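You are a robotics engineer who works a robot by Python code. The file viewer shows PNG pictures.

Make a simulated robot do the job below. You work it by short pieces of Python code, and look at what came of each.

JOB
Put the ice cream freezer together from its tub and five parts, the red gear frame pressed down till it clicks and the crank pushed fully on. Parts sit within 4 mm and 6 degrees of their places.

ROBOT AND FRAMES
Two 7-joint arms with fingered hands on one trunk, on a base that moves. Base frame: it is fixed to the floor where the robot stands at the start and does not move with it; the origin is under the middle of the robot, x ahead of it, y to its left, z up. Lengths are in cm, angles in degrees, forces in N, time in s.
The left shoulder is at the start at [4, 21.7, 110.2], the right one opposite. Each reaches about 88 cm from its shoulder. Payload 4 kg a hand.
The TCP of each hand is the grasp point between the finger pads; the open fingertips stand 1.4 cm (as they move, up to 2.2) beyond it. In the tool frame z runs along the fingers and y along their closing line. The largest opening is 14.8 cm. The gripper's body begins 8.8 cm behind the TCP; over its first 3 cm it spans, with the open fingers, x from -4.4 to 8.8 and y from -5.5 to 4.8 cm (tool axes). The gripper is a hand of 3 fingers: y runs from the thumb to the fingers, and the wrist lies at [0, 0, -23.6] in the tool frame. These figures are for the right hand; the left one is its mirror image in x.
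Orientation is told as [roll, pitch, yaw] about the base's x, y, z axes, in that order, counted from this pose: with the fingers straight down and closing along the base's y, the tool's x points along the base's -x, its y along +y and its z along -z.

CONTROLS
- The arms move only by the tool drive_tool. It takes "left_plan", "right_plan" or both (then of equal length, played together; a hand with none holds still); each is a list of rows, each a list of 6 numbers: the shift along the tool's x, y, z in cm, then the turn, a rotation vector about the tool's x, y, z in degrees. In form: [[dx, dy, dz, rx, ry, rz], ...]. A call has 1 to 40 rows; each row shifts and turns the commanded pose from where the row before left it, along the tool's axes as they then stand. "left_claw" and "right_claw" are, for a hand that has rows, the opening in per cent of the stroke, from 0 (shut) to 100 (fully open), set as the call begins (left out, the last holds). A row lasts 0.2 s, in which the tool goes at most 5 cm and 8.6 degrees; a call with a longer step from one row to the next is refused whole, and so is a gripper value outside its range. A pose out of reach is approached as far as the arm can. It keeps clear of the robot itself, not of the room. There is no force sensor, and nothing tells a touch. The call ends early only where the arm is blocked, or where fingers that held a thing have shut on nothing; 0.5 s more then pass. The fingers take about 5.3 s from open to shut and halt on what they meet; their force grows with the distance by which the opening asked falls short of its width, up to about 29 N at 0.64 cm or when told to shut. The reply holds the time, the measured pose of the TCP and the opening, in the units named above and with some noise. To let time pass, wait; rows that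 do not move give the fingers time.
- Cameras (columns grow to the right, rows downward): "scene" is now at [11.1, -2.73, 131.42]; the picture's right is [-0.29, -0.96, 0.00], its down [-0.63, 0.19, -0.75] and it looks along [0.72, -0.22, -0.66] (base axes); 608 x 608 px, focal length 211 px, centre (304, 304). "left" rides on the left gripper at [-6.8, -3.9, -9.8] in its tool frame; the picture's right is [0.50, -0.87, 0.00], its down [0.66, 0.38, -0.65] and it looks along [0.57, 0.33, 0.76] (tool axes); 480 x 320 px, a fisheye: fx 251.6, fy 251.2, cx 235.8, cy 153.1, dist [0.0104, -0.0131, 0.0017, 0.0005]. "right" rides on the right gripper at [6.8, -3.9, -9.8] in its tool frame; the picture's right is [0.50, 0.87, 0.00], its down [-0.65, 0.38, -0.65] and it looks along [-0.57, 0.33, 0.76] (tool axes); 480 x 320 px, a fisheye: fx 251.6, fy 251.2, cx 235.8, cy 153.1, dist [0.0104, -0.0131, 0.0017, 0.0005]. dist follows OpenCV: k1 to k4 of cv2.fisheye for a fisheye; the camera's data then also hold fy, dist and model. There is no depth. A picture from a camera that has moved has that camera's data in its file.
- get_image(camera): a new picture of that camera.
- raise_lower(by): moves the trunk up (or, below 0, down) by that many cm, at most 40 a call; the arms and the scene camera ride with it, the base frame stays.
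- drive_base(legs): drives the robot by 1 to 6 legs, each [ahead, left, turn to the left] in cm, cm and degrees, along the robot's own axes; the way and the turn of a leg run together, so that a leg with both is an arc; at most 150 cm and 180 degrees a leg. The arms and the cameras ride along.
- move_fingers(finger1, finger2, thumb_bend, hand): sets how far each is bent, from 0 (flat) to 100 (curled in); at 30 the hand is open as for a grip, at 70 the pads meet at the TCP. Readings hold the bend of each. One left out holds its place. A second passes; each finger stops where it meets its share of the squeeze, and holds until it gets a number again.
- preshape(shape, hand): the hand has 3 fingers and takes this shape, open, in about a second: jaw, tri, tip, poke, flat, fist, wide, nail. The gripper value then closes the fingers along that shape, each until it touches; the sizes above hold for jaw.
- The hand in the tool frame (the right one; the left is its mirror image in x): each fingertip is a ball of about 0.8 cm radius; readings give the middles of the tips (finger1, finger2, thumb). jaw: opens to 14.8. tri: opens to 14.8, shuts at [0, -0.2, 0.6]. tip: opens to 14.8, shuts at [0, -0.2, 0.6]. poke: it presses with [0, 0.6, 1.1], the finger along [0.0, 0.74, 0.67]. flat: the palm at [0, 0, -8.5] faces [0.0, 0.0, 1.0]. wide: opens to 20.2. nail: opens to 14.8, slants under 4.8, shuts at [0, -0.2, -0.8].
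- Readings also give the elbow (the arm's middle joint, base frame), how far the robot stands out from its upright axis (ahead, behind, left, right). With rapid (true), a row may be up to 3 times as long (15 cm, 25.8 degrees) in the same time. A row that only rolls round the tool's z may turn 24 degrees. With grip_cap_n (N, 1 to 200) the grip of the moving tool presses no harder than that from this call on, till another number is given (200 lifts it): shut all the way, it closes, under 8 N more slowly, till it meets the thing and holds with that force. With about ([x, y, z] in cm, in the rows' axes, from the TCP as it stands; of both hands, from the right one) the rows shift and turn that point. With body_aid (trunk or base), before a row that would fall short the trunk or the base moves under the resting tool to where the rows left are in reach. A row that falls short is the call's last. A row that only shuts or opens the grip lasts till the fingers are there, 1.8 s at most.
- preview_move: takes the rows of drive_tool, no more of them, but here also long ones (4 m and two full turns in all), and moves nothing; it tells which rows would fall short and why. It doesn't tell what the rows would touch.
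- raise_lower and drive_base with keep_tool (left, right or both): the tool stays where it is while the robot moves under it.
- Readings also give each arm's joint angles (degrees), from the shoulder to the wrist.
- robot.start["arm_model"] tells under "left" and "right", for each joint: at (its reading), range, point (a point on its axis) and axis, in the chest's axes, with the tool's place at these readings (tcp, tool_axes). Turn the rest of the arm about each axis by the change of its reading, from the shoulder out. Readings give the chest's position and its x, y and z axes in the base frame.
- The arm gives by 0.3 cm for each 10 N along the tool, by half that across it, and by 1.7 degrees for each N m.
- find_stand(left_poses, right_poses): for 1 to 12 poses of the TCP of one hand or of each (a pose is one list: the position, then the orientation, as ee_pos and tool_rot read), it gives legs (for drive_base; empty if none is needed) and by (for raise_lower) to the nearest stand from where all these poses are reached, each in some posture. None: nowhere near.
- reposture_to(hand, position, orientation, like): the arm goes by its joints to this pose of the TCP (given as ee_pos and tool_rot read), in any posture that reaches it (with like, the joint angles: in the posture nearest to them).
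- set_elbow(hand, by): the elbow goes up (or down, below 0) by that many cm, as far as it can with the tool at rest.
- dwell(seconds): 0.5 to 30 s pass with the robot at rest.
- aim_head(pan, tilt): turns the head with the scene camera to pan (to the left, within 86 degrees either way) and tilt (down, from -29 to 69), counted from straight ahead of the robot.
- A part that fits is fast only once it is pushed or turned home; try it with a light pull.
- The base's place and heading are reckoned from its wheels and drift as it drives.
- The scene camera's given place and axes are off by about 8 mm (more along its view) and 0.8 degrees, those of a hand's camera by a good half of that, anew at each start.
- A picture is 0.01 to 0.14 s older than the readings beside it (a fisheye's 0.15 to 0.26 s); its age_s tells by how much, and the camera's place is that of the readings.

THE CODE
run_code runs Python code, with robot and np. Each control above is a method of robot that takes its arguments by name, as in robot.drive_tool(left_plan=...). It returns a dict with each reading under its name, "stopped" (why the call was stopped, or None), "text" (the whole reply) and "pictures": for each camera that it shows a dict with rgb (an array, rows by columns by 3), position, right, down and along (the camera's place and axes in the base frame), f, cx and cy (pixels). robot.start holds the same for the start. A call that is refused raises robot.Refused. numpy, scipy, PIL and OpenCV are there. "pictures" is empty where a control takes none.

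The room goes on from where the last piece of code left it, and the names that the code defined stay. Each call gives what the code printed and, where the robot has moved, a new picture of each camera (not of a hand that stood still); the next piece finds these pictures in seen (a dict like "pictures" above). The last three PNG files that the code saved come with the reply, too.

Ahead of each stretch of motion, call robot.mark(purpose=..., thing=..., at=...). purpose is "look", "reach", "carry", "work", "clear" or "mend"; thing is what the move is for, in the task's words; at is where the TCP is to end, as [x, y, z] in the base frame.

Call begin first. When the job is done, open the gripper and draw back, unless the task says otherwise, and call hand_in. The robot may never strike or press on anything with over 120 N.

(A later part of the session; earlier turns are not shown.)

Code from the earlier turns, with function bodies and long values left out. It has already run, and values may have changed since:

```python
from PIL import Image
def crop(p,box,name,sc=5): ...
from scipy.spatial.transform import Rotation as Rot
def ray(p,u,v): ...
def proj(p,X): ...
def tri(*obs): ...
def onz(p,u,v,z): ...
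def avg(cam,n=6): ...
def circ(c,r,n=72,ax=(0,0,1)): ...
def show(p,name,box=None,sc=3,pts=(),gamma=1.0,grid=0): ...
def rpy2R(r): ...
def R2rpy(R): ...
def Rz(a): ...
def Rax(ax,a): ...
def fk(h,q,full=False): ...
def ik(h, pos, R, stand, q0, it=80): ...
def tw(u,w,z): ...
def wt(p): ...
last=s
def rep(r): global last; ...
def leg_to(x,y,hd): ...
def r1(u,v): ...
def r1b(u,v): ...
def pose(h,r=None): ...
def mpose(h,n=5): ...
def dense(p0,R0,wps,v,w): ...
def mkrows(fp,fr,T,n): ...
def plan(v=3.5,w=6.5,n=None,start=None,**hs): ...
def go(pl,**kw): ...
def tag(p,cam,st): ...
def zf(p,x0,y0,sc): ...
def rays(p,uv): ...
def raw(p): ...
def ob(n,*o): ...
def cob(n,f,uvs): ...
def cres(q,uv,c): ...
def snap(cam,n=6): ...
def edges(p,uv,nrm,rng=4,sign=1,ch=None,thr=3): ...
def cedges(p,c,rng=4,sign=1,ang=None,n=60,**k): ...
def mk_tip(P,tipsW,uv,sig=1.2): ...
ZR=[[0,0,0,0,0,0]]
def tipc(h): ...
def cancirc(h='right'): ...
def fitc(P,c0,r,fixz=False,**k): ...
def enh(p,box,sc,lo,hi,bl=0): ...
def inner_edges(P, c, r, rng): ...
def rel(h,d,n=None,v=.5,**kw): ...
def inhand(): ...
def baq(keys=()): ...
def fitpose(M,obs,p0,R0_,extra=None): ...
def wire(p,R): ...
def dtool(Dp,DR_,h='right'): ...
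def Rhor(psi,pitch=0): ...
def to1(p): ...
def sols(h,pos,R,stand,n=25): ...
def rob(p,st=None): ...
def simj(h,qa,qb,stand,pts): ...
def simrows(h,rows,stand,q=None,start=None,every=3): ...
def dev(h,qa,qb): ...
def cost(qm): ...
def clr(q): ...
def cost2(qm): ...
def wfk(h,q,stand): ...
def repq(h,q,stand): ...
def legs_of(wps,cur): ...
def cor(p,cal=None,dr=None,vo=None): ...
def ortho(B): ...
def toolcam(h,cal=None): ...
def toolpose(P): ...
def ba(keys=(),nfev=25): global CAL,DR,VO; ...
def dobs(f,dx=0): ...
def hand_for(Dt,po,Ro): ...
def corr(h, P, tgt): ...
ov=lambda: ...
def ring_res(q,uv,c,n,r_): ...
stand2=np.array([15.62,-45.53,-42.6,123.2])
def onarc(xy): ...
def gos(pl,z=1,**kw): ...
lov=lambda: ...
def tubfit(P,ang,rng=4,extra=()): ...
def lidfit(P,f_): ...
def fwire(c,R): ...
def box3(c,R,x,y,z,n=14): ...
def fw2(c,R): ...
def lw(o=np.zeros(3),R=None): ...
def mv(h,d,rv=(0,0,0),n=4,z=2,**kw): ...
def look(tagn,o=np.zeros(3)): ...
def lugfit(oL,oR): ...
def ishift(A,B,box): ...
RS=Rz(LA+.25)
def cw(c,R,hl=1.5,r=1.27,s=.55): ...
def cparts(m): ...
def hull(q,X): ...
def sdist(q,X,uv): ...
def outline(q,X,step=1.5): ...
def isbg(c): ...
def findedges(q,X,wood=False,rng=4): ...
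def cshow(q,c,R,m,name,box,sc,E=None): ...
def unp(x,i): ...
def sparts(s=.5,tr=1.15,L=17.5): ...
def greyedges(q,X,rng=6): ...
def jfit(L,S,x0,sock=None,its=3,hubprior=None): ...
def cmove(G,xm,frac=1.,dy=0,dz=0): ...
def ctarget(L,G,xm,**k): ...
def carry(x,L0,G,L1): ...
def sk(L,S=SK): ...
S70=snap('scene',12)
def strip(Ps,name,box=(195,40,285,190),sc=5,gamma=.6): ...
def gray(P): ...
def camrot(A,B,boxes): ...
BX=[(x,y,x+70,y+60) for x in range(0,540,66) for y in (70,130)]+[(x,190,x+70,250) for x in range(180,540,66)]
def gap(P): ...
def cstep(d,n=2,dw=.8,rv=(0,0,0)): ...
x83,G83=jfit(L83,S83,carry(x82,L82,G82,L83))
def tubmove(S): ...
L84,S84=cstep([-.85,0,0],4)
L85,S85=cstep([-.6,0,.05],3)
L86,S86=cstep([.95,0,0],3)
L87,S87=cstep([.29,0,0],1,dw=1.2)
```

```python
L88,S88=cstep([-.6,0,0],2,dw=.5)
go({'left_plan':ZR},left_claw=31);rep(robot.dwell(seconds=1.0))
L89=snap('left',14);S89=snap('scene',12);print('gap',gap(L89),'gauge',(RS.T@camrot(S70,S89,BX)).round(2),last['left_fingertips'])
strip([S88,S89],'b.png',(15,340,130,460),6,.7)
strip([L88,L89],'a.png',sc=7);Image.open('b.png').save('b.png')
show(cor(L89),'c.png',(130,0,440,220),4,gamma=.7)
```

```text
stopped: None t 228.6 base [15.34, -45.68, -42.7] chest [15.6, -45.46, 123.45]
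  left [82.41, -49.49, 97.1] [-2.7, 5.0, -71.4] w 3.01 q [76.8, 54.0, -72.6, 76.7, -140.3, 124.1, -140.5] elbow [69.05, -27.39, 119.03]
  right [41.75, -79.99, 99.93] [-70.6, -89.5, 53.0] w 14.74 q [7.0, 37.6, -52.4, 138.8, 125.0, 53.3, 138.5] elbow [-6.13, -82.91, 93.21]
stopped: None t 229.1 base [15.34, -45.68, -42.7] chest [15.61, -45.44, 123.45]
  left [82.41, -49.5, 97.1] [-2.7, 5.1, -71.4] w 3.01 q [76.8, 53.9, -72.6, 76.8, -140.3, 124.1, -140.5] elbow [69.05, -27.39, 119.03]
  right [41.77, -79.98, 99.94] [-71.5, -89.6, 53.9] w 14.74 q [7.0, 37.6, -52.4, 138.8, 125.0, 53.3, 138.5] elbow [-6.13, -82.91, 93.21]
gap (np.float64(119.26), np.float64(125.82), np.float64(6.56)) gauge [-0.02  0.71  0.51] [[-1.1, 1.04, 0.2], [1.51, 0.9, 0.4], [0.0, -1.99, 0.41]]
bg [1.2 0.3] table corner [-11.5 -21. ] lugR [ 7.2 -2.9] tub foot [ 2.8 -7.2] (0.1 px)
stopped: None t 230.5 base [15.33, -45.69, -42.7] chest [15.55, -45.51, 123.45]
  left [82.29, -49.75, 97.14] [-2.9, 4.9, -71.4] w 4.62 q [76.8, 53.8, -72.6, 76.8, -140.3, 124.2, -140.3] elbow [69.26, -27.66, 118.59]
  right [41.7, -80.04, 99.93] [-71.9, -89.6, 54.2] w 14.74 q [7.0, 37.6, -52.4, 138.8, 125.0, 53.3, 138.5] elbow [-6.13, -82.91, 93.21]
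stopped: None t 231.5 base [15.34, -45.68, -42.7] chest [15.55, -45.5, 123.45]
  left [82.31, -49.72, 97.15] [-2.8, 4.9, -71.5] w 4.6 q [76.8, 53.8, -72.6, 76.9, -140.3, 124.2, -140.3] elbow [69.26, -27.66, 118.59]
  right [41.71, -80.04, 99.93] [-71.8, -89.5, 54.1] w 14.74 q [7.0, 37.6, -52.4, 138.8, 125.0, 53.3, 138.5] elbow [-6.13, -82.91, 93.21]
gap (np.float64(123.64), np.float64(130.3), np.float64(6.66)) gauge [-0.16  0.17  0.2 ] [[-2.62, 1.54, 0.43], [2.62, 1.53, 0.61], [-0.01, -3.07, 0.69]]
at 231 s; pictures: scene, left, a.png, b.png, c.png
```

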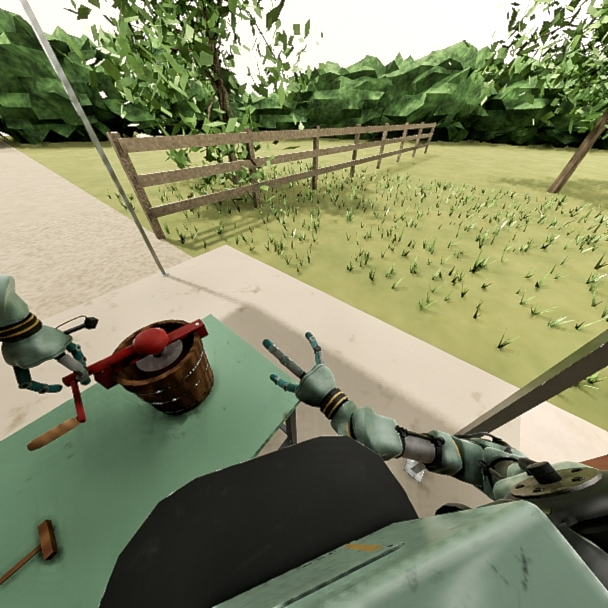

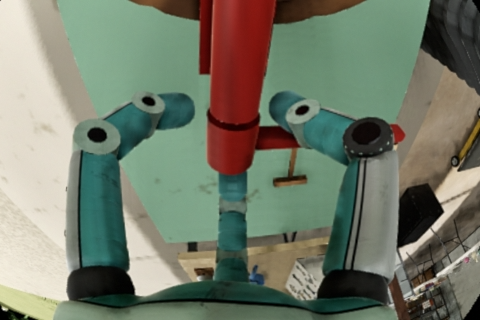

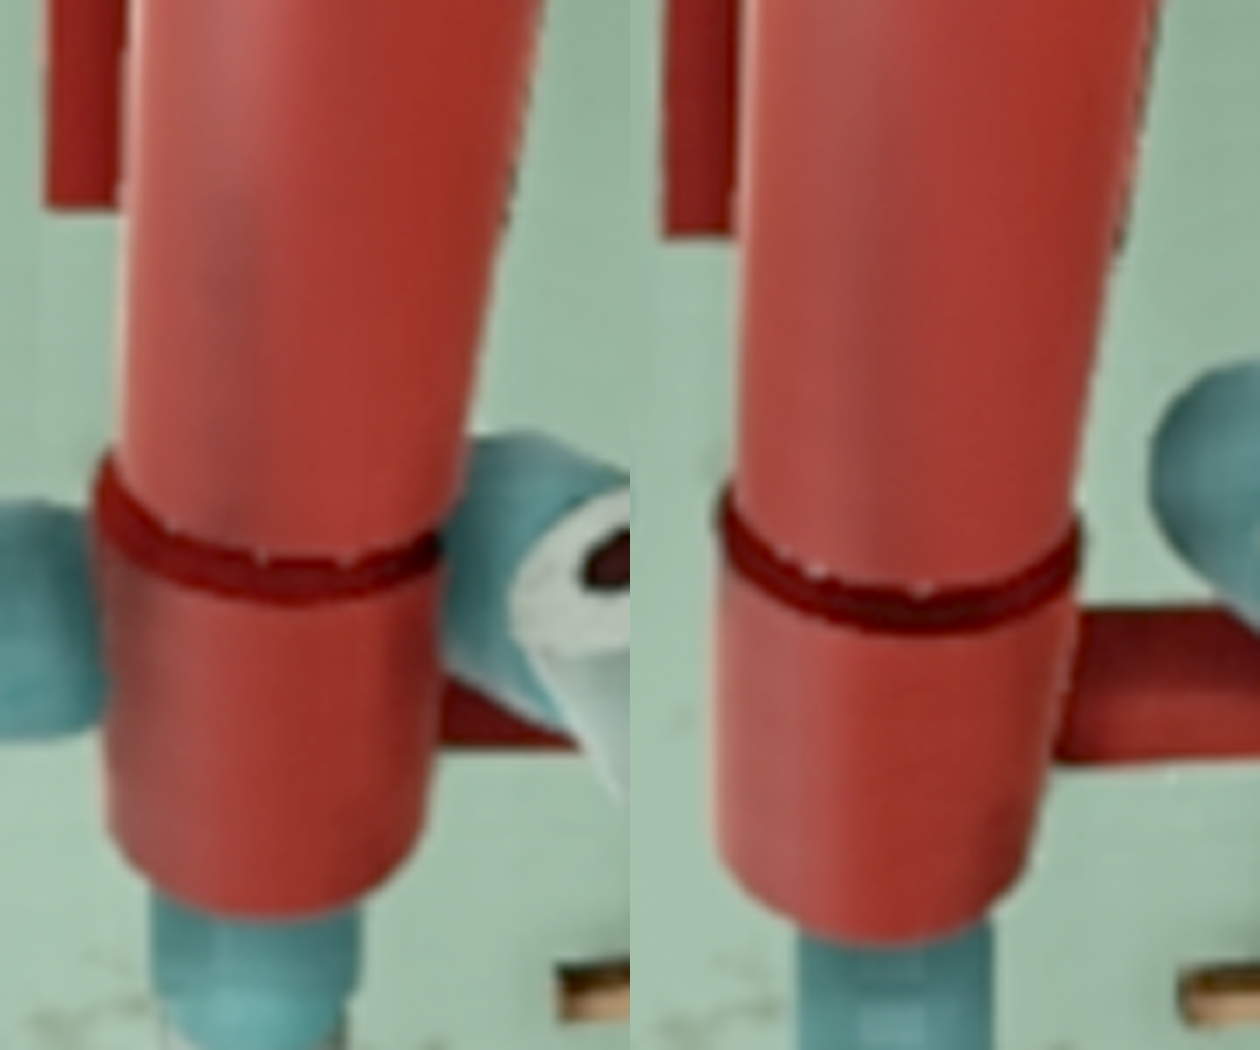

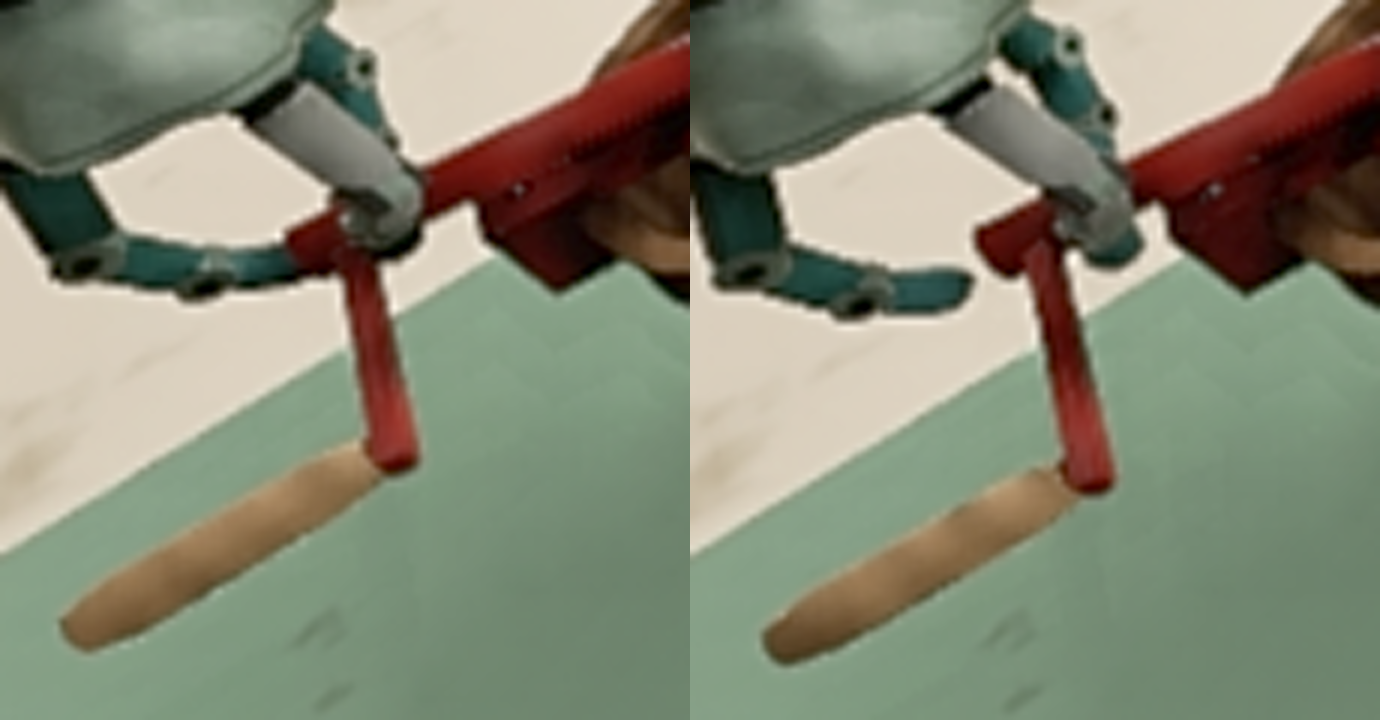

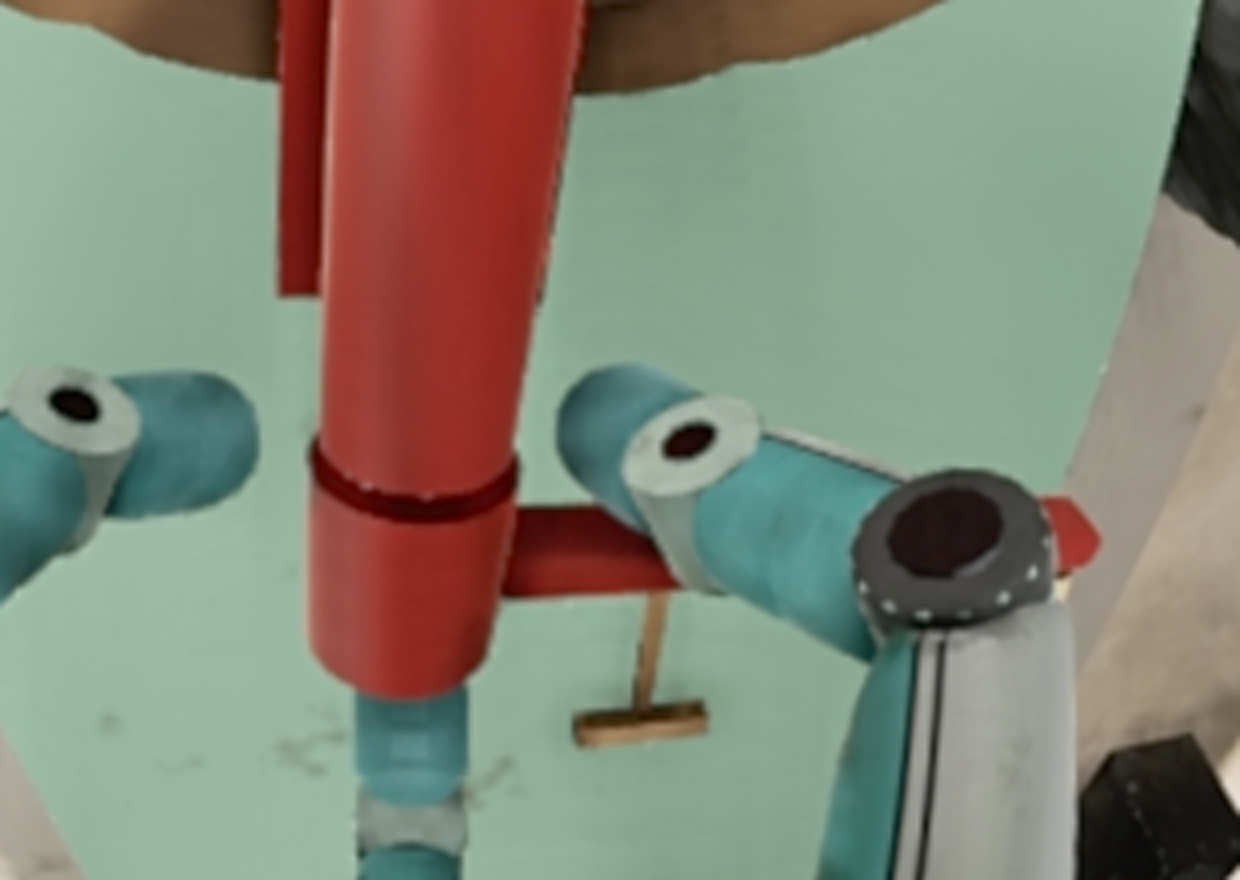

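```python
x0=x83.copy();x0[:6]=[16.4,-.05,.1,-8,1.5,1];x0[6:9]=[-.3,-.05,.05]
x89,G89=jfit(L89,S89,x0,its=4)
show(cor(L89),'c.png',(195,90,300,190),11,gamma=.6)
```

```text
x [16.44 -0.27  0.14 -5.94  0.98 -1.03  0.18 -0.23  0.09 -0.52  0.12  0.24 -0.22  0.5   1.19 17.5 ] 
sd [0.02 0.   0.02 0.12 0.55 0.11 0.16 0.01 0.07 0.17 0.05 0.11 0.11 0.02 0.01 0.08] [78, 62, 2, 0, 110] [10, 34, 31, 0, 11]
socket mouth in shaft frame [14.74 -0.01  0.08] hub [16.26 -0.03  0.05] rot [-5.94  0.95 -0.51]
hub - tcp [ 0.04  0.04 -0.22] in tool [ 0.04 -0.    0.22]
at 231 s; pictures: a.png, b.png, c.png
```

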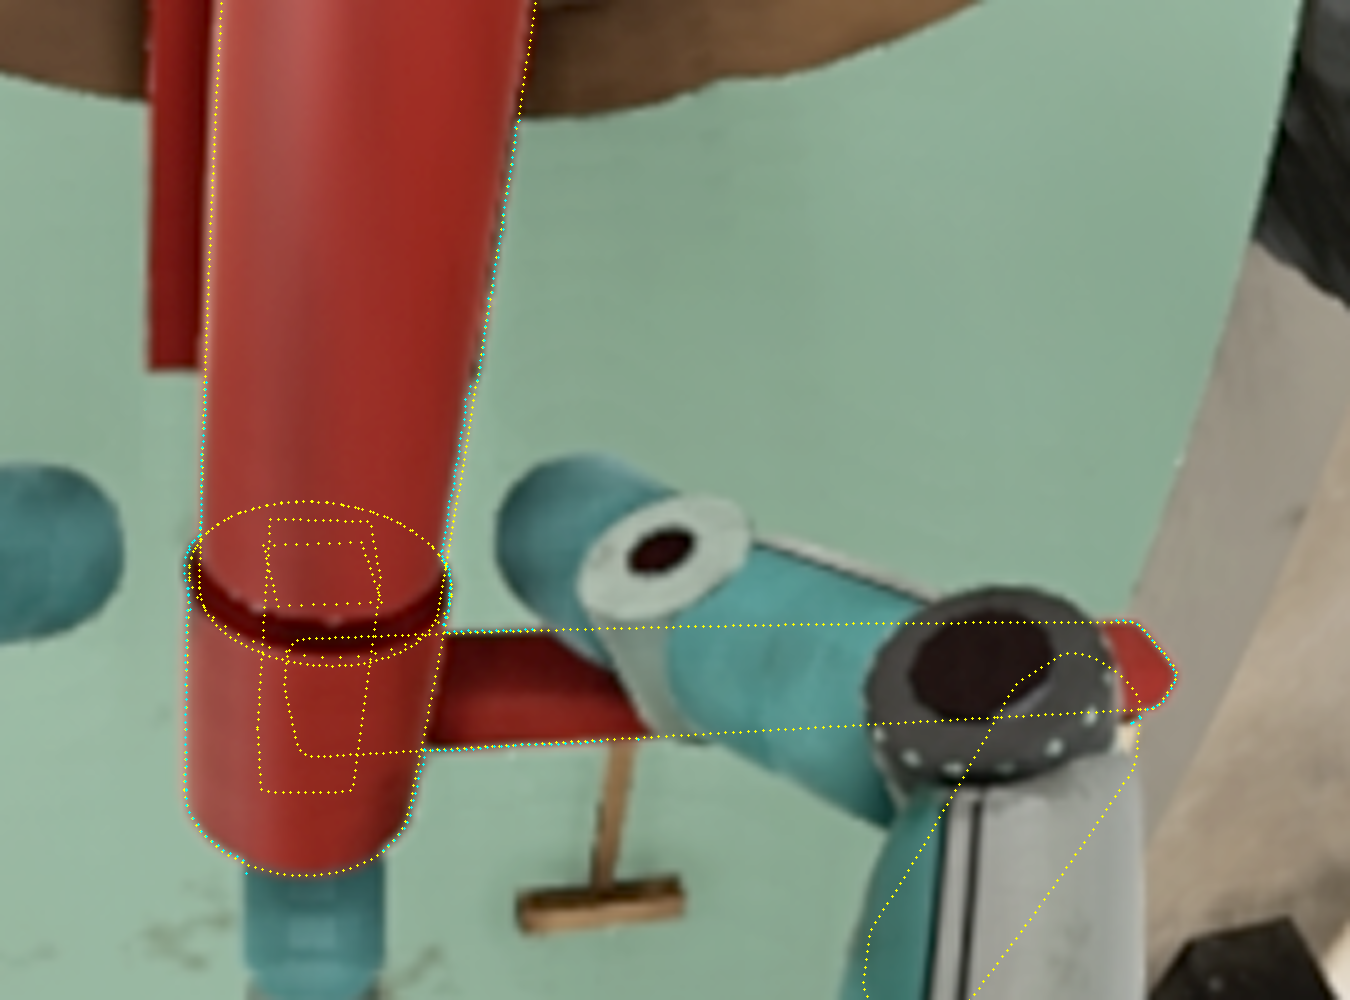

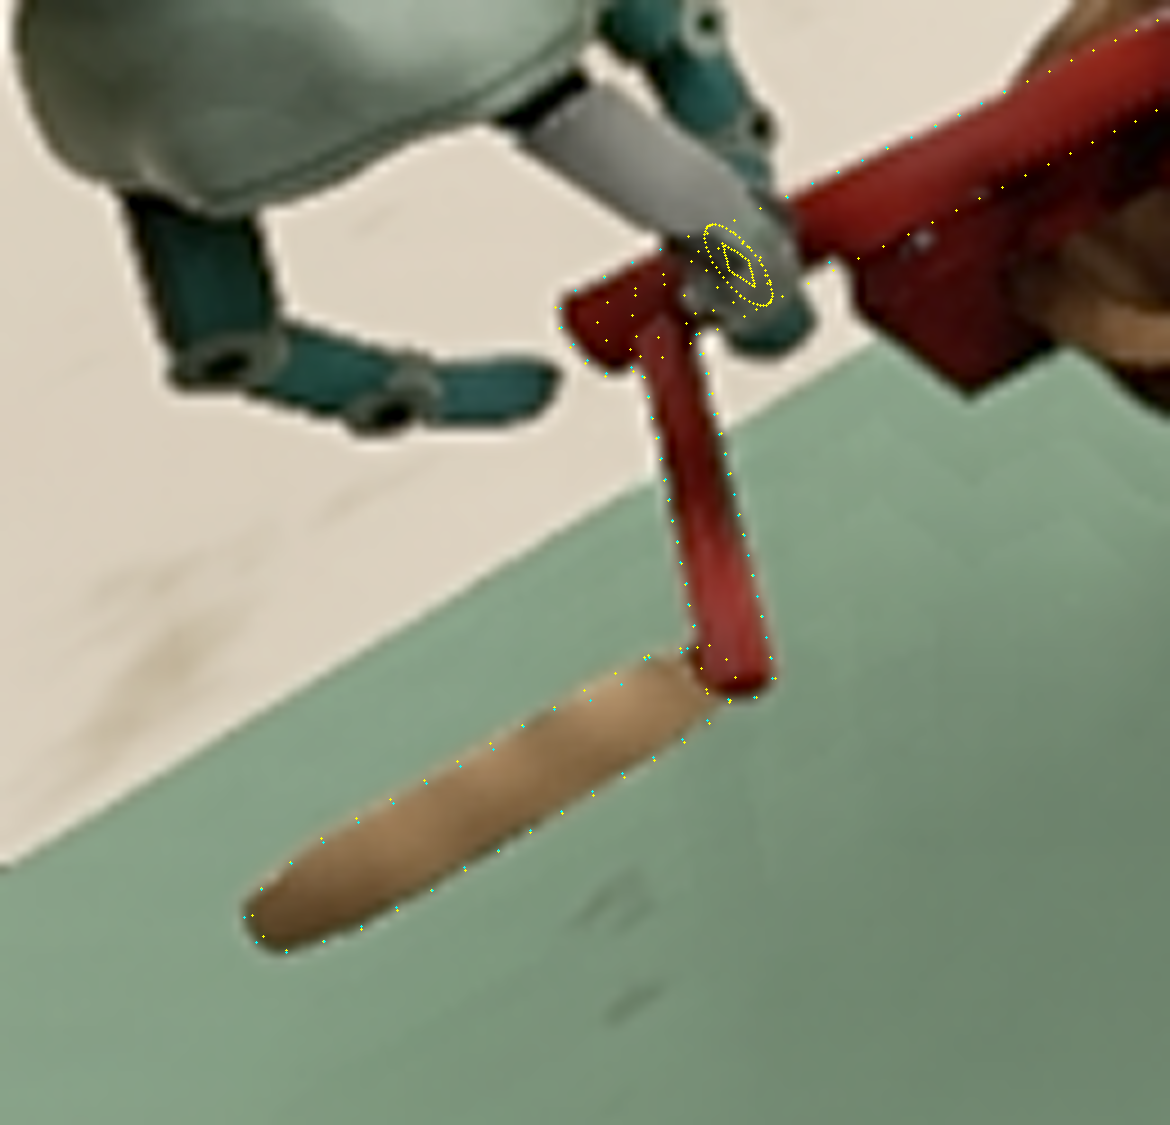

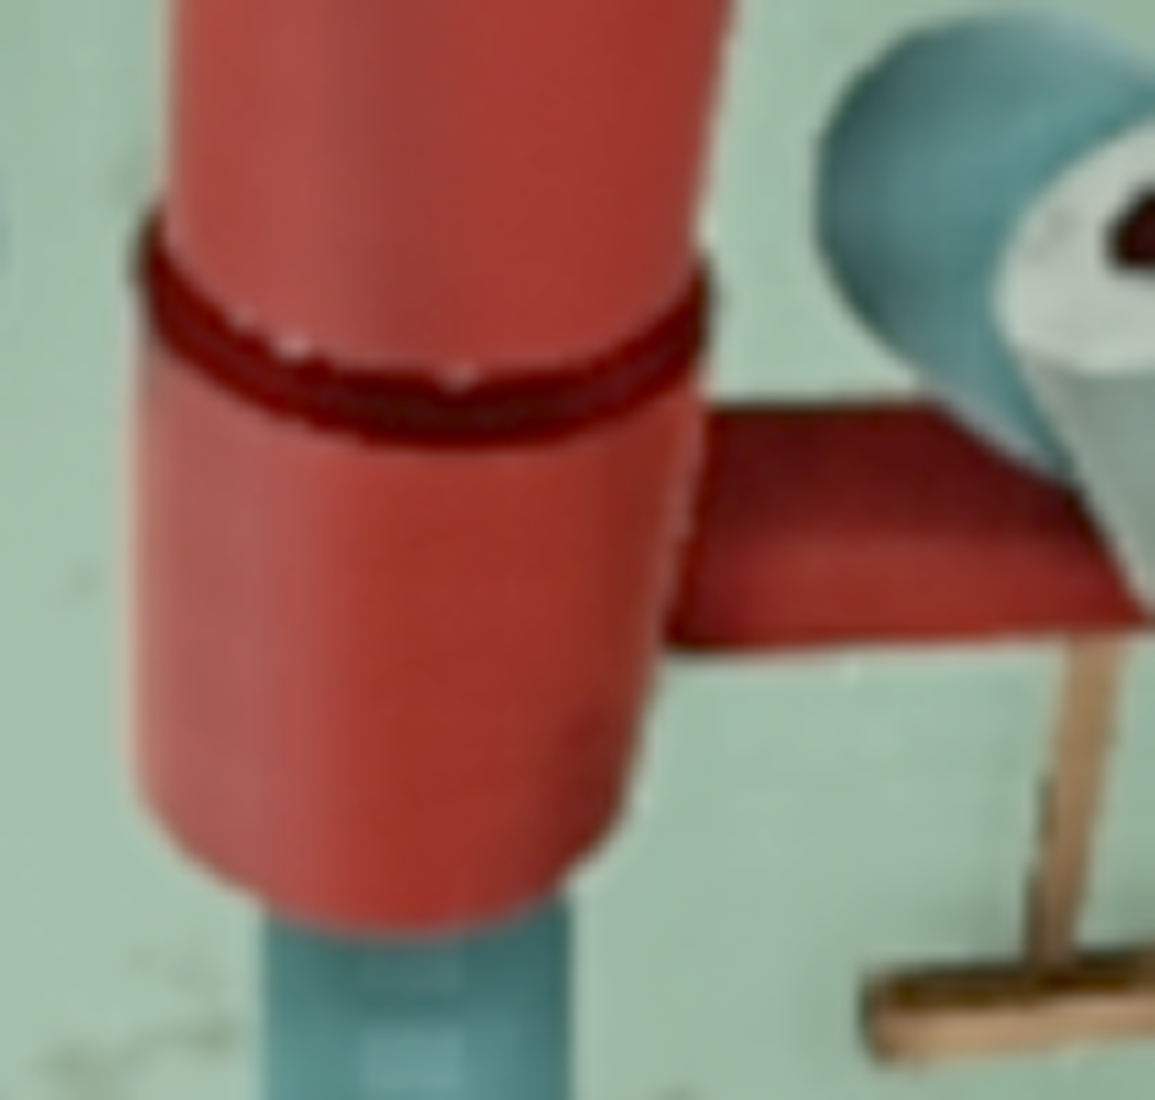

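```python
def tpt(P,u,v,xp):
    o,d=ray(cor(P),u,v);p,R=toolpose(P);o=R.T@(o-p);d=R.T@d;return o+d*(xp-o[0])/d[0]
za=show(cor(L88),'a.png',(240,70,420,200),7,gamma=.7);zb=show(cor(L89),'b.png',(240,70,420,200),7,gamma=.7)
pt,Rt=toolpose(L89);print('tool axes in RS',(RS.T@Rt).round(2))
p,R=pose('left')
cS=G89[0]
def rot_about(p,R,c,ang):
    Q=Rot.from_rotvec(np.radians(ang)*RS[:,0]).as_matrix();return c+Q@(p-c),Q@R
wp=[(p+RS@[3.5,0,0],R)]+[(rot_about(p,R,cS,a)[0]+RS@[4.5,0,0],rot_about(p,R,cS,a)[1]) for a in (-28,-56,-84)]+[rot_about(p,R,cS,-84)]
pl=plan(v=2,w=6.5,left=wp);simrows('left',pl['left_plan'],stand2,every=2)
print(robot.preview_move(**pl)['text'][:400])
```

```text
tool axes in RS [[ 0.82  0.56  0.04]
 [ 0.56 -0.82  0.09]
 [ 0.09 -0.05 -1.  ]]
1 [ 83. -47.  97.] [  77.   57.  -73.   77. -140.  124. -143.] 0.0 [ 69. -26. 119.]
3 [ 83. -46.  97.] [  72.   62.  -69.   88. -142.  117. -134.] 0.0 [ 68. -22. 118.]
5 [ 83. -45.  97.] [  66.   67.  -65.  102. -148.  108. -121.] 0.0 [ 67. -19. 118.]
7 [ 83. -45.  97.] [  60.   71.  -63.  114. -158.  100. -108.] 0.0 [ 66. -16. 117.]
9 [ 83. -45.  97.] [  88.   75. -106.  122. -162.   86.  -82.] 3.2 [ 66. -15. 122.]
11 [ 83. -45.  97.] [ 116.   65. -145.  130. -162.   87.  -52.] 11.0 [ 67. -20. 129.]
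13 [ 83. -45.  97.] [ 117.   51. -145.  138. -162.  104.  -37.] 16.8 [ 68. -27. 132.]
15 [ 83. -45.  97.] [ 116.   16. -145.  142. -162.  115.    1.] 23.9 [ 63. -48. 136.]
17 [ 82. -49.  97.] [ 114.   11. -145.  142. -162.  115.    3.] 23.4 [ 62. -51. 136.]
18 [ 82. -50.  97.] [ 114.   10. -145.  141. -162.  115.    3.] 23.1 [ 61. -52. 136.]
left hand would fall short: row 11, 12, 13, 14, 15, 16 (row 11: joint 5 at its end (1 is at the shoulder); short by 0.1 cm and 6.0 degrees; another posture of the arm reaches the last pose; with body_aid the robot looks for a place from which the rows are in reach)
left fingertips at the last pose, as now bent (base frame): [[82.5, -51.2, 99.3], [83.0, -46.9, 96.3], [81.5, -51.4, 94.1]]
at 231 s; pictures: scene, a.png, b.png
```

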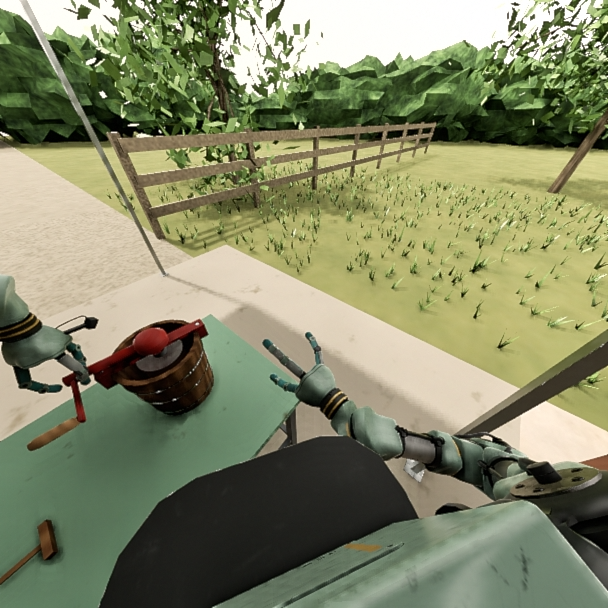

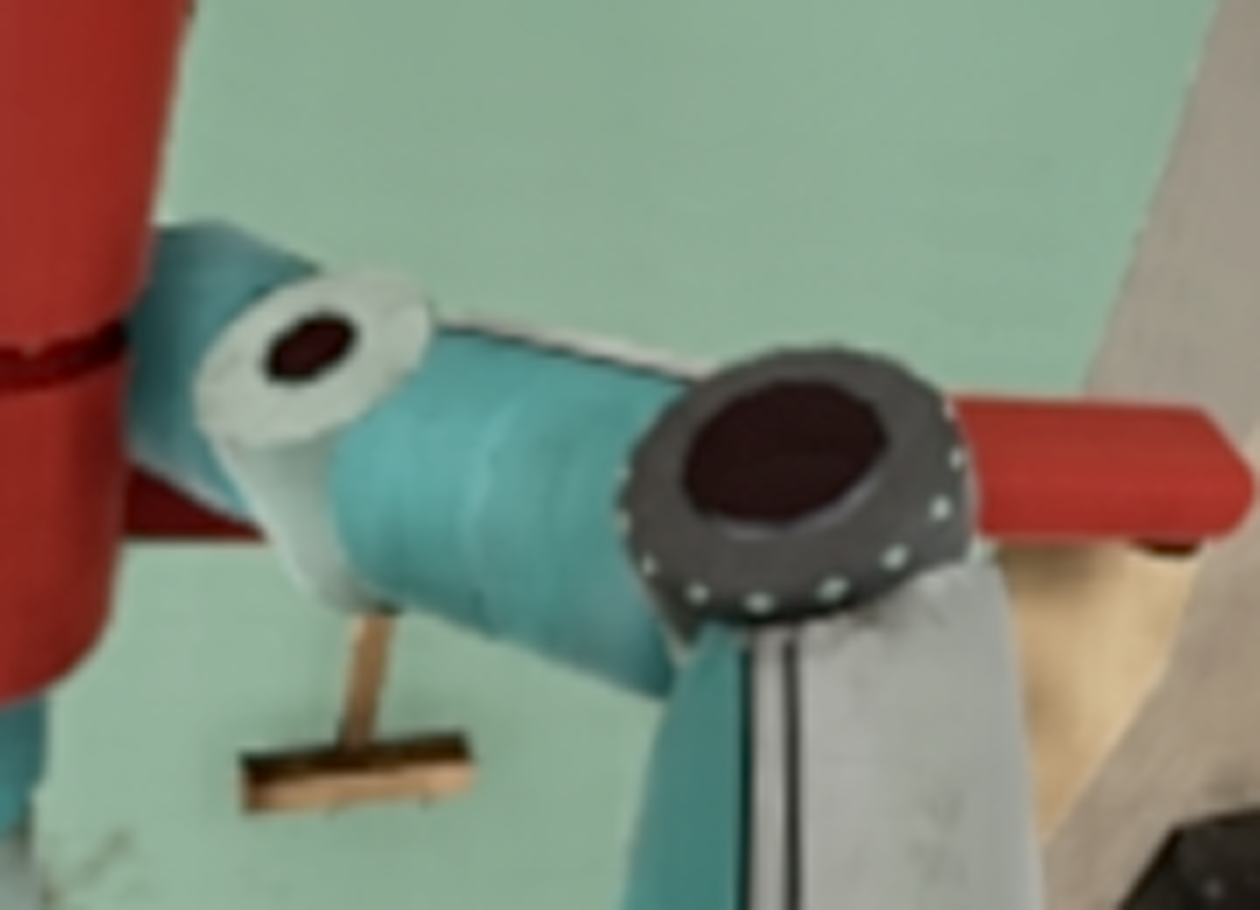

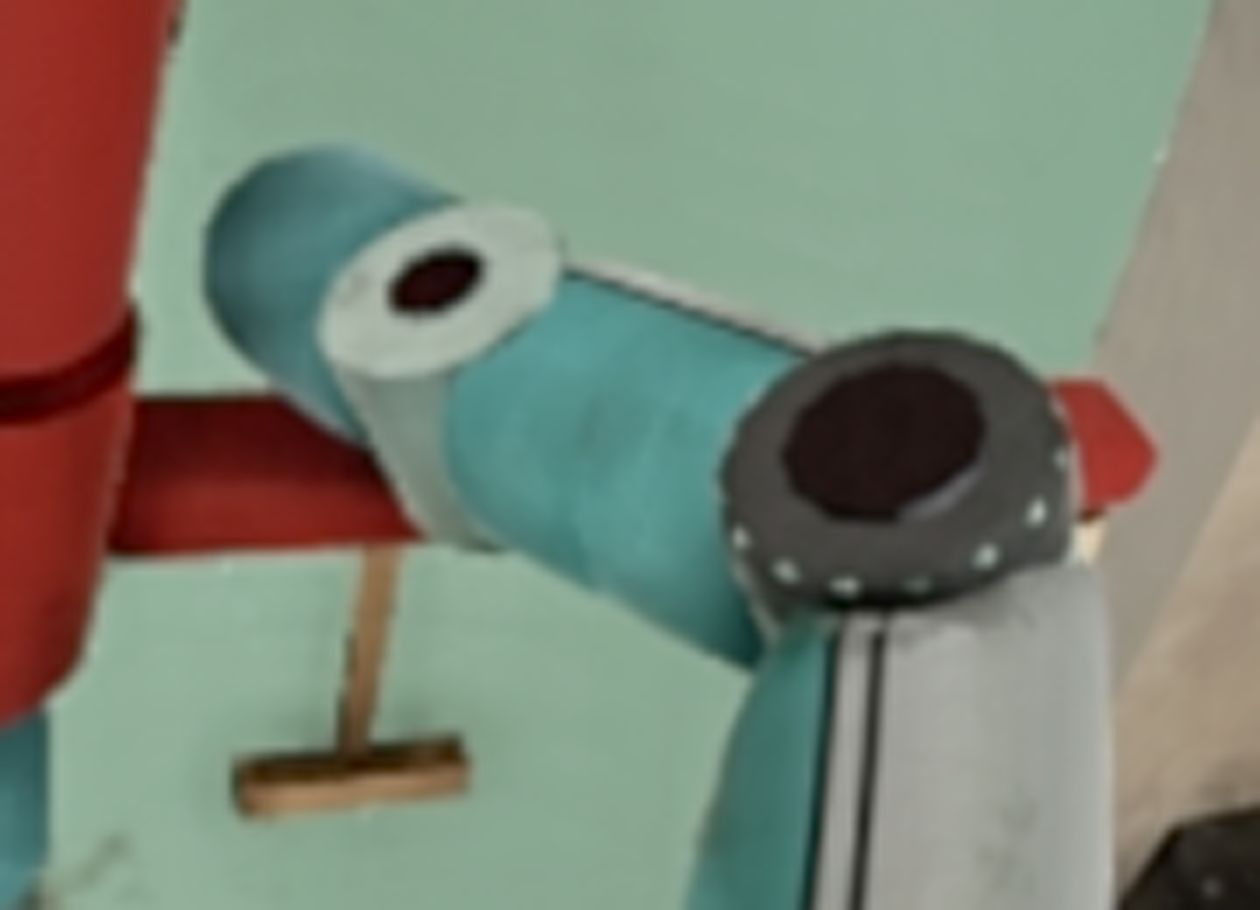

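```python
rep(robot.dwell(seconds=2.0));L90=snap('left',14);S90=snap('scene',12)
print('arm end shift',ishift(L89,L90,(392,118,412,150)),'hub',ishift(L89,L90,(200,125,275,180)),'gap',gap(L90))
x90,G90=jfit(L90,S90,x89)
def Raxial(phi,tilt=0):
    # tool z along -x of the shaft; phi: where the thumb stands, from +y (toward the robot) toward +z
    th=RS@[0,np.cos(np.radians(phi)),np.sin(np.radians(phi))];z=-RS[:,0];y=-th;return np.c_[np.cross(y,z),y,z]
cS=G90[0];q0=np.array(last['left_joint angles'],float)
p,R=pose('left')
for phi in (-126,-66,-6,54,114,174):
    Ra=Raxial(phi);cam=RS.T@Ra@[-6.8,-3.9,0]
    wp=[(cS+RS@[4,0,4],Rot.from_rotvec(.45*Rot.from_matrix(Ra@R.T).as_rotvec()).as_matrix()@R),(cS+RS@[5,0,0],Ra),(cS+RS@[1,0,0],Ra)]
    print('phi',phi,'cam at',round(np.degrees(np.arctan2(cam[2],cam[1]))),'turn',round(np.degrees(Rot.from_matrix(Ra@R.T).magnitude())))
    q=simrows('left',plan(v=2,w=7,left=wp)['left_plan'],stand2,every=99)
    st=(cS+RS@[1,0,0],Ra);pl=plan(v=2,w=7,start={'left':st},left=[(cS+RS@[4,0,0],Ra),(cS+RS@[4,0,0],Raxial(phi-84))]);simrows('left',pl['left_plan'],stand2,q=q,start=st,every=99)
```

```text
stopped: None t 233.5 base [15.34, -45.69, -42.7] chest [15.55, -45.5, 123.45]
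  left [82.31, -49.73, 97.15] [-2.8, 4.9, -71.5] w 4.6 q [76.8, 53.8, -72.6, 76.9, -140.3, 124.2, -140.3] elbow [69.26, -27.66, 118.59]
  right [41.71, -80.04, 99.93] [-71.8, -89.5, 54.2] w 14.74 q [7.0, 37.6, -52.4, 138.8, 125.0, 53.3, 138.5] elbow [-6.13, -82.91, 93.21]
arm end shift [-0.14  0.06] hub [-0.04  0.13] gap (np.float64(124.16), np.float64(130.36), np.float64(6.2))
x [16.42 -0.26  0.15 -5.97  0.76 -1.06  0.16 -0.23  0.1  -0.47  0.13  0.24 -0.22  0.5   1.19 17.5 ] 
sd [0.02 0.   0.02 0.12 0.54 0.11 0.15 0.01 0.07 0.16 0.05 0.11 0.11 0.02 0.01 0.08] [80, 61, 1, 0, 107] [10, 34, 31, 0, 11]
socket mouth in shaft frame [14.75 -0.02  0.07] hub [16.26 -0.03  0.05] rot [-5.97  0.74 -0.59]
hub - tcp [ 0.04  0.04 -0.21] in tool [ 0.04 -0.    0.21]
phi -126 cam at -66 turn 170
27 [ 83. -49.  97.] [  36.   58.  -44.   44. -162. -103. -114.] 0.0 [ 64. -20. 107.]
15 [ 83. -46.  97.] [  37.   52.  -27.   30. -162. -123. -170.] 6.0 [ 64. -22. 106.]
phi -66 cam at -6 turn 130
22 [ 83. -49.  97.] [  24.   44.    6.   49.  -90.  113. -170.] 40.6 [ 60. -22. 101.]
15 [ 83. -46.  97.] [ 31.  48.  -1.  36. -95. 124. -23.] 0.0 [ 63. -23. 104.]
phi -6 cam at 54 turn 101
18 [ 83. -49.  97.] [  26.   45.    4.   48.  -90.  113. -170.] 20.1 [ 61. -22. 101.]
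15 [ 83. -46.  97.] [  25.   47.    5.   44.  -90.  118. -170.] 51.0 [ 61. -21. 102.]
phi 54 cam at 114 turn 93
17 [ 83. -49.  97.] [  28.   46.   -0.   44.  -90.  116. -170.] 0.4 [ 62. -23. 102.]
15 [ 83. -46.  97.] [  26.   47.    3.   43.  -90.  118. -170.] 30.1 [ 61. -21. 102.]
phi 114 cam at 174 turn 113
19 [ 83. -49.  97.] [  30.   52.  -21.   43.  -68.  108. -114.] 0.0 [ 63. -21. 105.]
15 [ 83. -46.  97.] [  29.   48.   -1.   40.  -90.  120. -170.] 10.3 [ 62. -22. 103.]
phi 174 cam at -126 turn 149
24 [ 83. -49.  97.] [  55.   38.  -84.    4.  -66.  162. -109.] 8.6 [ 65. -34. 106.]
15 [ 83. -46.  97.] [  54.   45.  -54.    4.  -82.  151. -170.] 3.8 [ 67. -30. 108.]
at 233 s; pictures: scene, a.png, b.png
```

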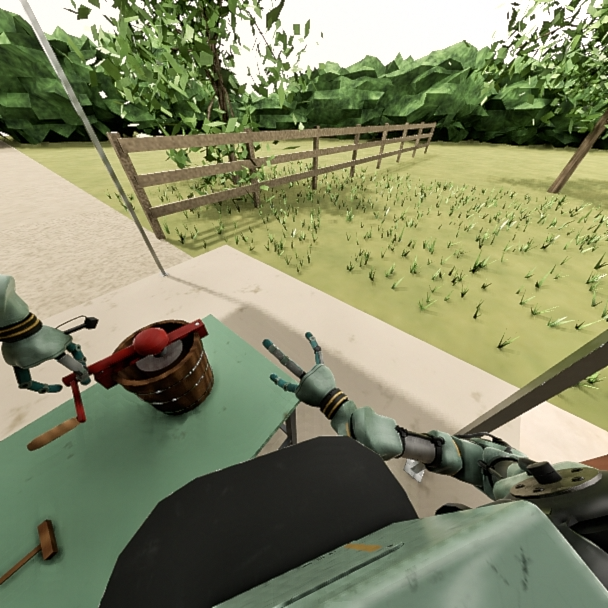

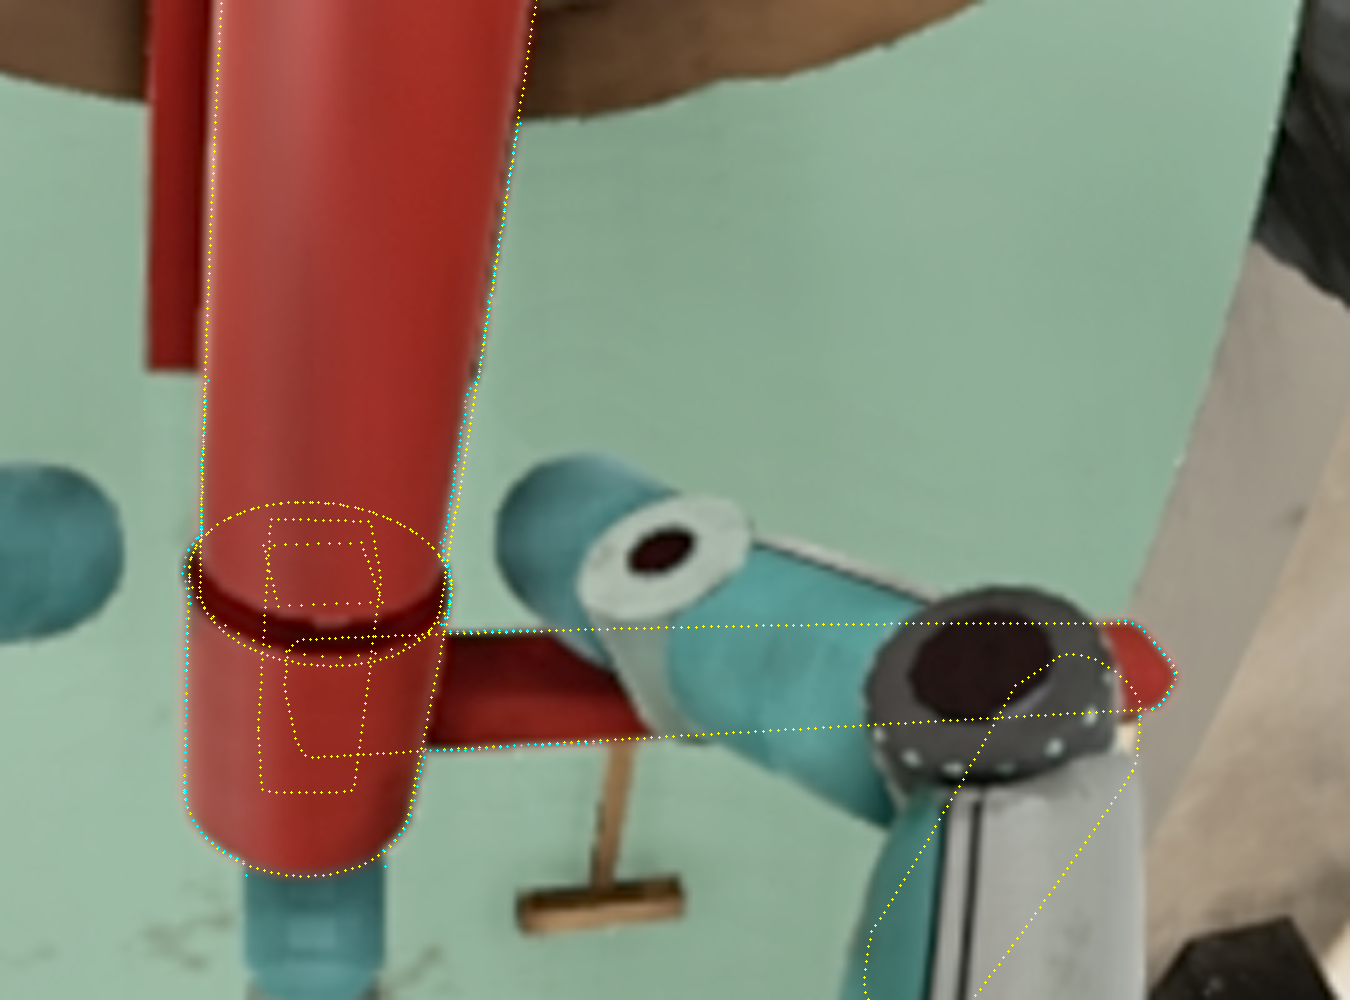

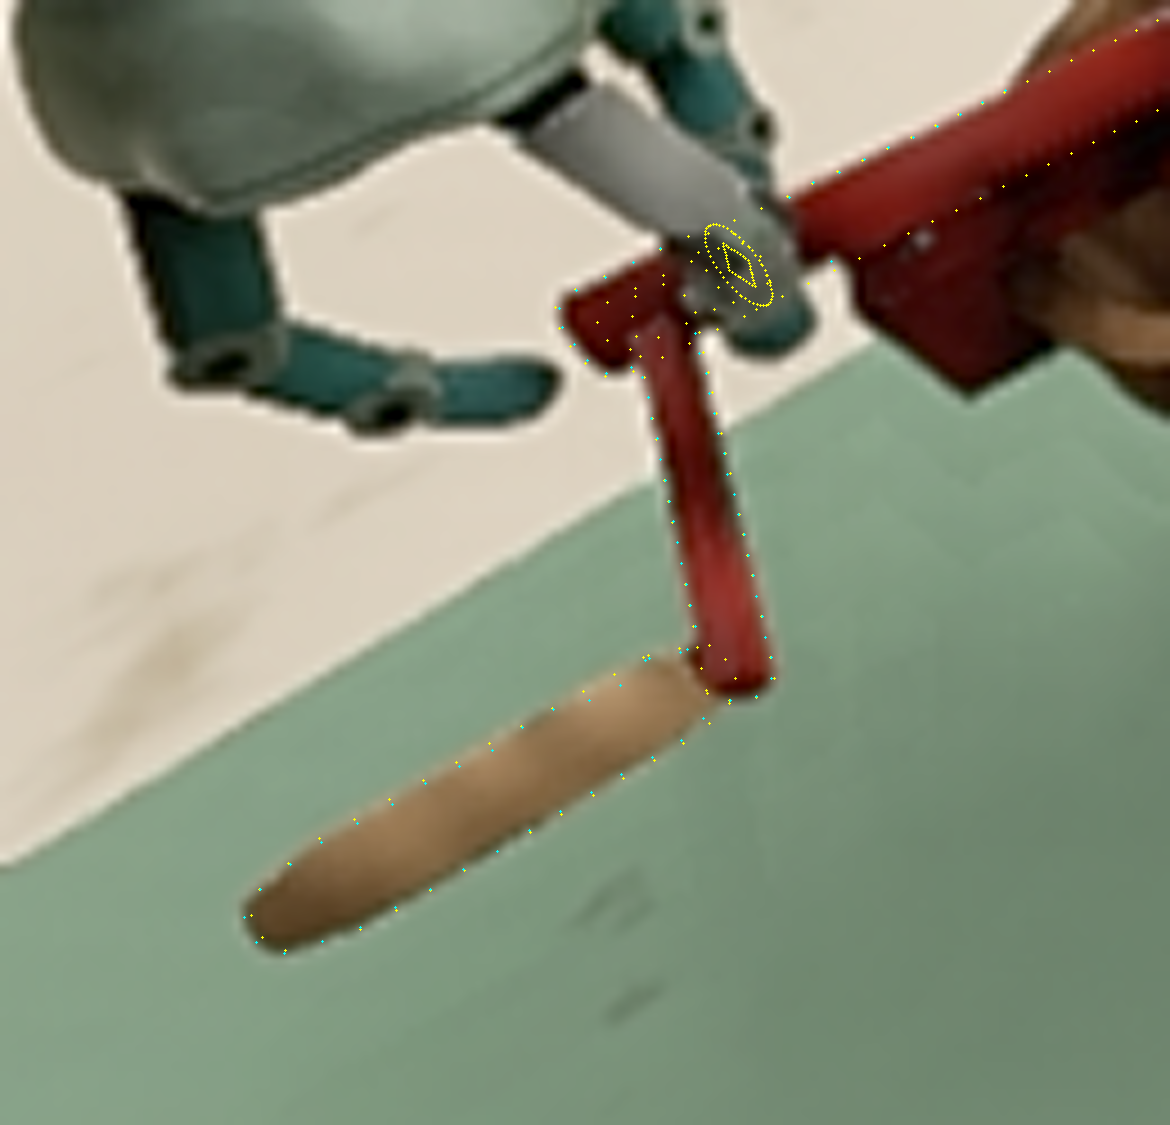

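```python
p,R=pose('left');Ra=Raxial(174)
def blend(R,Ra,s,s2=None):
    ax=np.cross(R[:,2],Ra[:,2]);an=np.arccos(R[:,2]@Ra[:,2]);ax/=np.linalg.norm(ax)
    sp=Rot.from_matrix((Rot.from_rotvec(an*ax).as_matrix()@R).T@Ra).as_rotvec()
    return Rot.from_rotvec(s*an*ax).as_matrix()@R@Rot.from_rotvec((s if s2 is None else s2)*sp).as_matrix()
wp=[(p+RS@[.3,0,3.9],blend(R,Ra,.05,0)),(cS+RS@[2.2,0,5.2],blend(R,Ra,.3)),(cS+RS@[4.6,0,4.0],blend(R,Ra,.6)),(cS+RS@[5.4,0,1.6],blend(R,Ra,.85)),(cS+RS@[4.0,0,0],Ra)]
pl=plan(v=2,w=7.5,left=wp);q=simrows('left',pl['left_plan'],stand2,every=2)
st=(cS+RS@[4,0,0],Ra);pl2=plan(v=2,w=7.5,start={'left':st},left=[(cS+RS@[1,0,0],Ra),(cS+RS@[4.2,0,0],Ra),(cS+RS@[4.2,0,0],Raxial(90)),(cS+RS@[1,0,0],Raxial(90))]);simrows('left',pl2['left_plan'],stand2,q=q,start=st,every=4)
print(robot.preview_move(left_plan=pl['left_plan']+[[0,0,3,0,0,0],[0,0,-3.2,0,0,0],[0,0,0,0,0,84],[0,0,3.2,0,0,0]])['text'][:400])
# clearance of the finger joints from hub, arm and tube along the swing
pp,RR=p.copy(),R.copy();O=np.concatenate([np.linspace(cS+RS@[-10,0,0],cS+RS@[1.2,0,0],40),np.linspace(cS,cS+G90[1]@[0,12,0],30),np.linspace(cS+G90[1]@[0,11.5,0],cS+G90[1]@[8,11.5,0],20)]);rad=np.r_[[1.5]*40,[.7]*30,[1.1]*20];cl=[]
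for rw in pl['left_plan']:
    pp=pp+RR@rw[:3];RR=RR@Rot.from_rotvec(np.radians(rw[3:])).as_matrix()
    F=np.array([[r_*np.cos(a),r_*np.sin(a),z] for a in np.radians([-90,30,150]) for r_,z in ((3.05,.6),(4.4,-1.2),(6.2,-4))]+[[-6.8,-3.9,-9.8]])@RR.T+pp
    cl.append((np.linalg.norm(F[:,None]-O[None],axis=2)-rad-.9).min())
print(np.round(cl,1))
```

```text
1 [ 82. -50. 100.] [  80.   55.  -72.   77. -139.  127. -142.] 0.0 [ 69. -27. 120.]
3 [ 82. -49. 101.] [  78.   57.  -67.   75. -135.  126. -137.] 0.0 [ 69. -25. 120.]
5 [ 83. -49. 102.] [  73.   59.  -59.   74. -130.  124. -126.] 0.0 [ 68. -24. 119.]
7 [ 83. -48. 102.] [  67.   62.  -50.   75. -125.  120. -114.] 0.0 [ 68. -22. 117.]
9 [ 83. -47. 102.] [  60.   64.  -43.   73. -119.  116. -103.] 0.0 [ 67. -20. 116.]
11 [ 83. -47. 102.] [  54.   64.  -36.   69. -111.  114.  -96.] 0.0 [ 66. -19. 115.]
13 [ 83. -46. 101.] [  46.   65.  -29.   66. -103.  110.  -87.] 0.0 [ 65. -18. 113.]
15 [ 84. -45. 101.] [ 38.  65. -22.  63. -95. 107. -79.] 0.0 [ 64. -17. 112.]
17 [ 84. -45. 100.] [ 36.  62. -20.  56. -90. 109. -75.] 0.0 [ 64. -17. 110.]
19 [ 84. -45.  99.] [ 33.  60. -17.  50. -85. 111. -70.] 0.0 [ 64. -18. 109.]
21 [ 84. -45.  98.] [ 32.  56. -16.  43. -81. 114. -65.] 0.0 [ 63. -19. 107.]
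23 [ 83. -46.  97.] [ 32.  53. -17.  37. -78. 118. -61.] 0.0 [ 63. -21. 105.]
24 [ 83. -46.  97.] [ 32.  52. -16.  36. -78. 119. -60.] 0.0 [ 63. -21. 105.]
3 [ 83. -46.  97.] [ 32.  52. -17.  35. -78. 119. -60.] 0.0 [ 63. -21. 105.]
7 [ 83. -46.  97.] [ 32.  52. -16.  35. -79. 120. -89.] 0.0 [ 63. -22. 105.]
11 [ 83. -46.  97.] [  32.   51.  -15.   35.  -80.  120. -118.] 0.0 [ 63. -22. 105.]
15 [ 83. -46.  97.] [  32.   51.  -13.   36.  -80.  119. -143.] 0.0 [ 63. -22. 105.]
17 [ 83. -49.  97.] [  29.   49.  -10.   43.  -79.  112. -136.] 0.0 [ 62. -22. 103.]
every row is in reach
left fingertips at the last pose, as now bent (base frame): [[84.8, -50.1, 95.1], [79.7, -48.8, 95.2], [82.3, -49.5, 99.8]]
[-0.2  1.   1.9  2.1  2.3  2.5  2.7  2.7  2.8  2.7  2.6  2.5  2.5  2.5  2.5  2.4  2.3  2.3  2.2  2.2  2.2  2.   1.7  1.4  1.4]
at 233 s; pictures: scene
```

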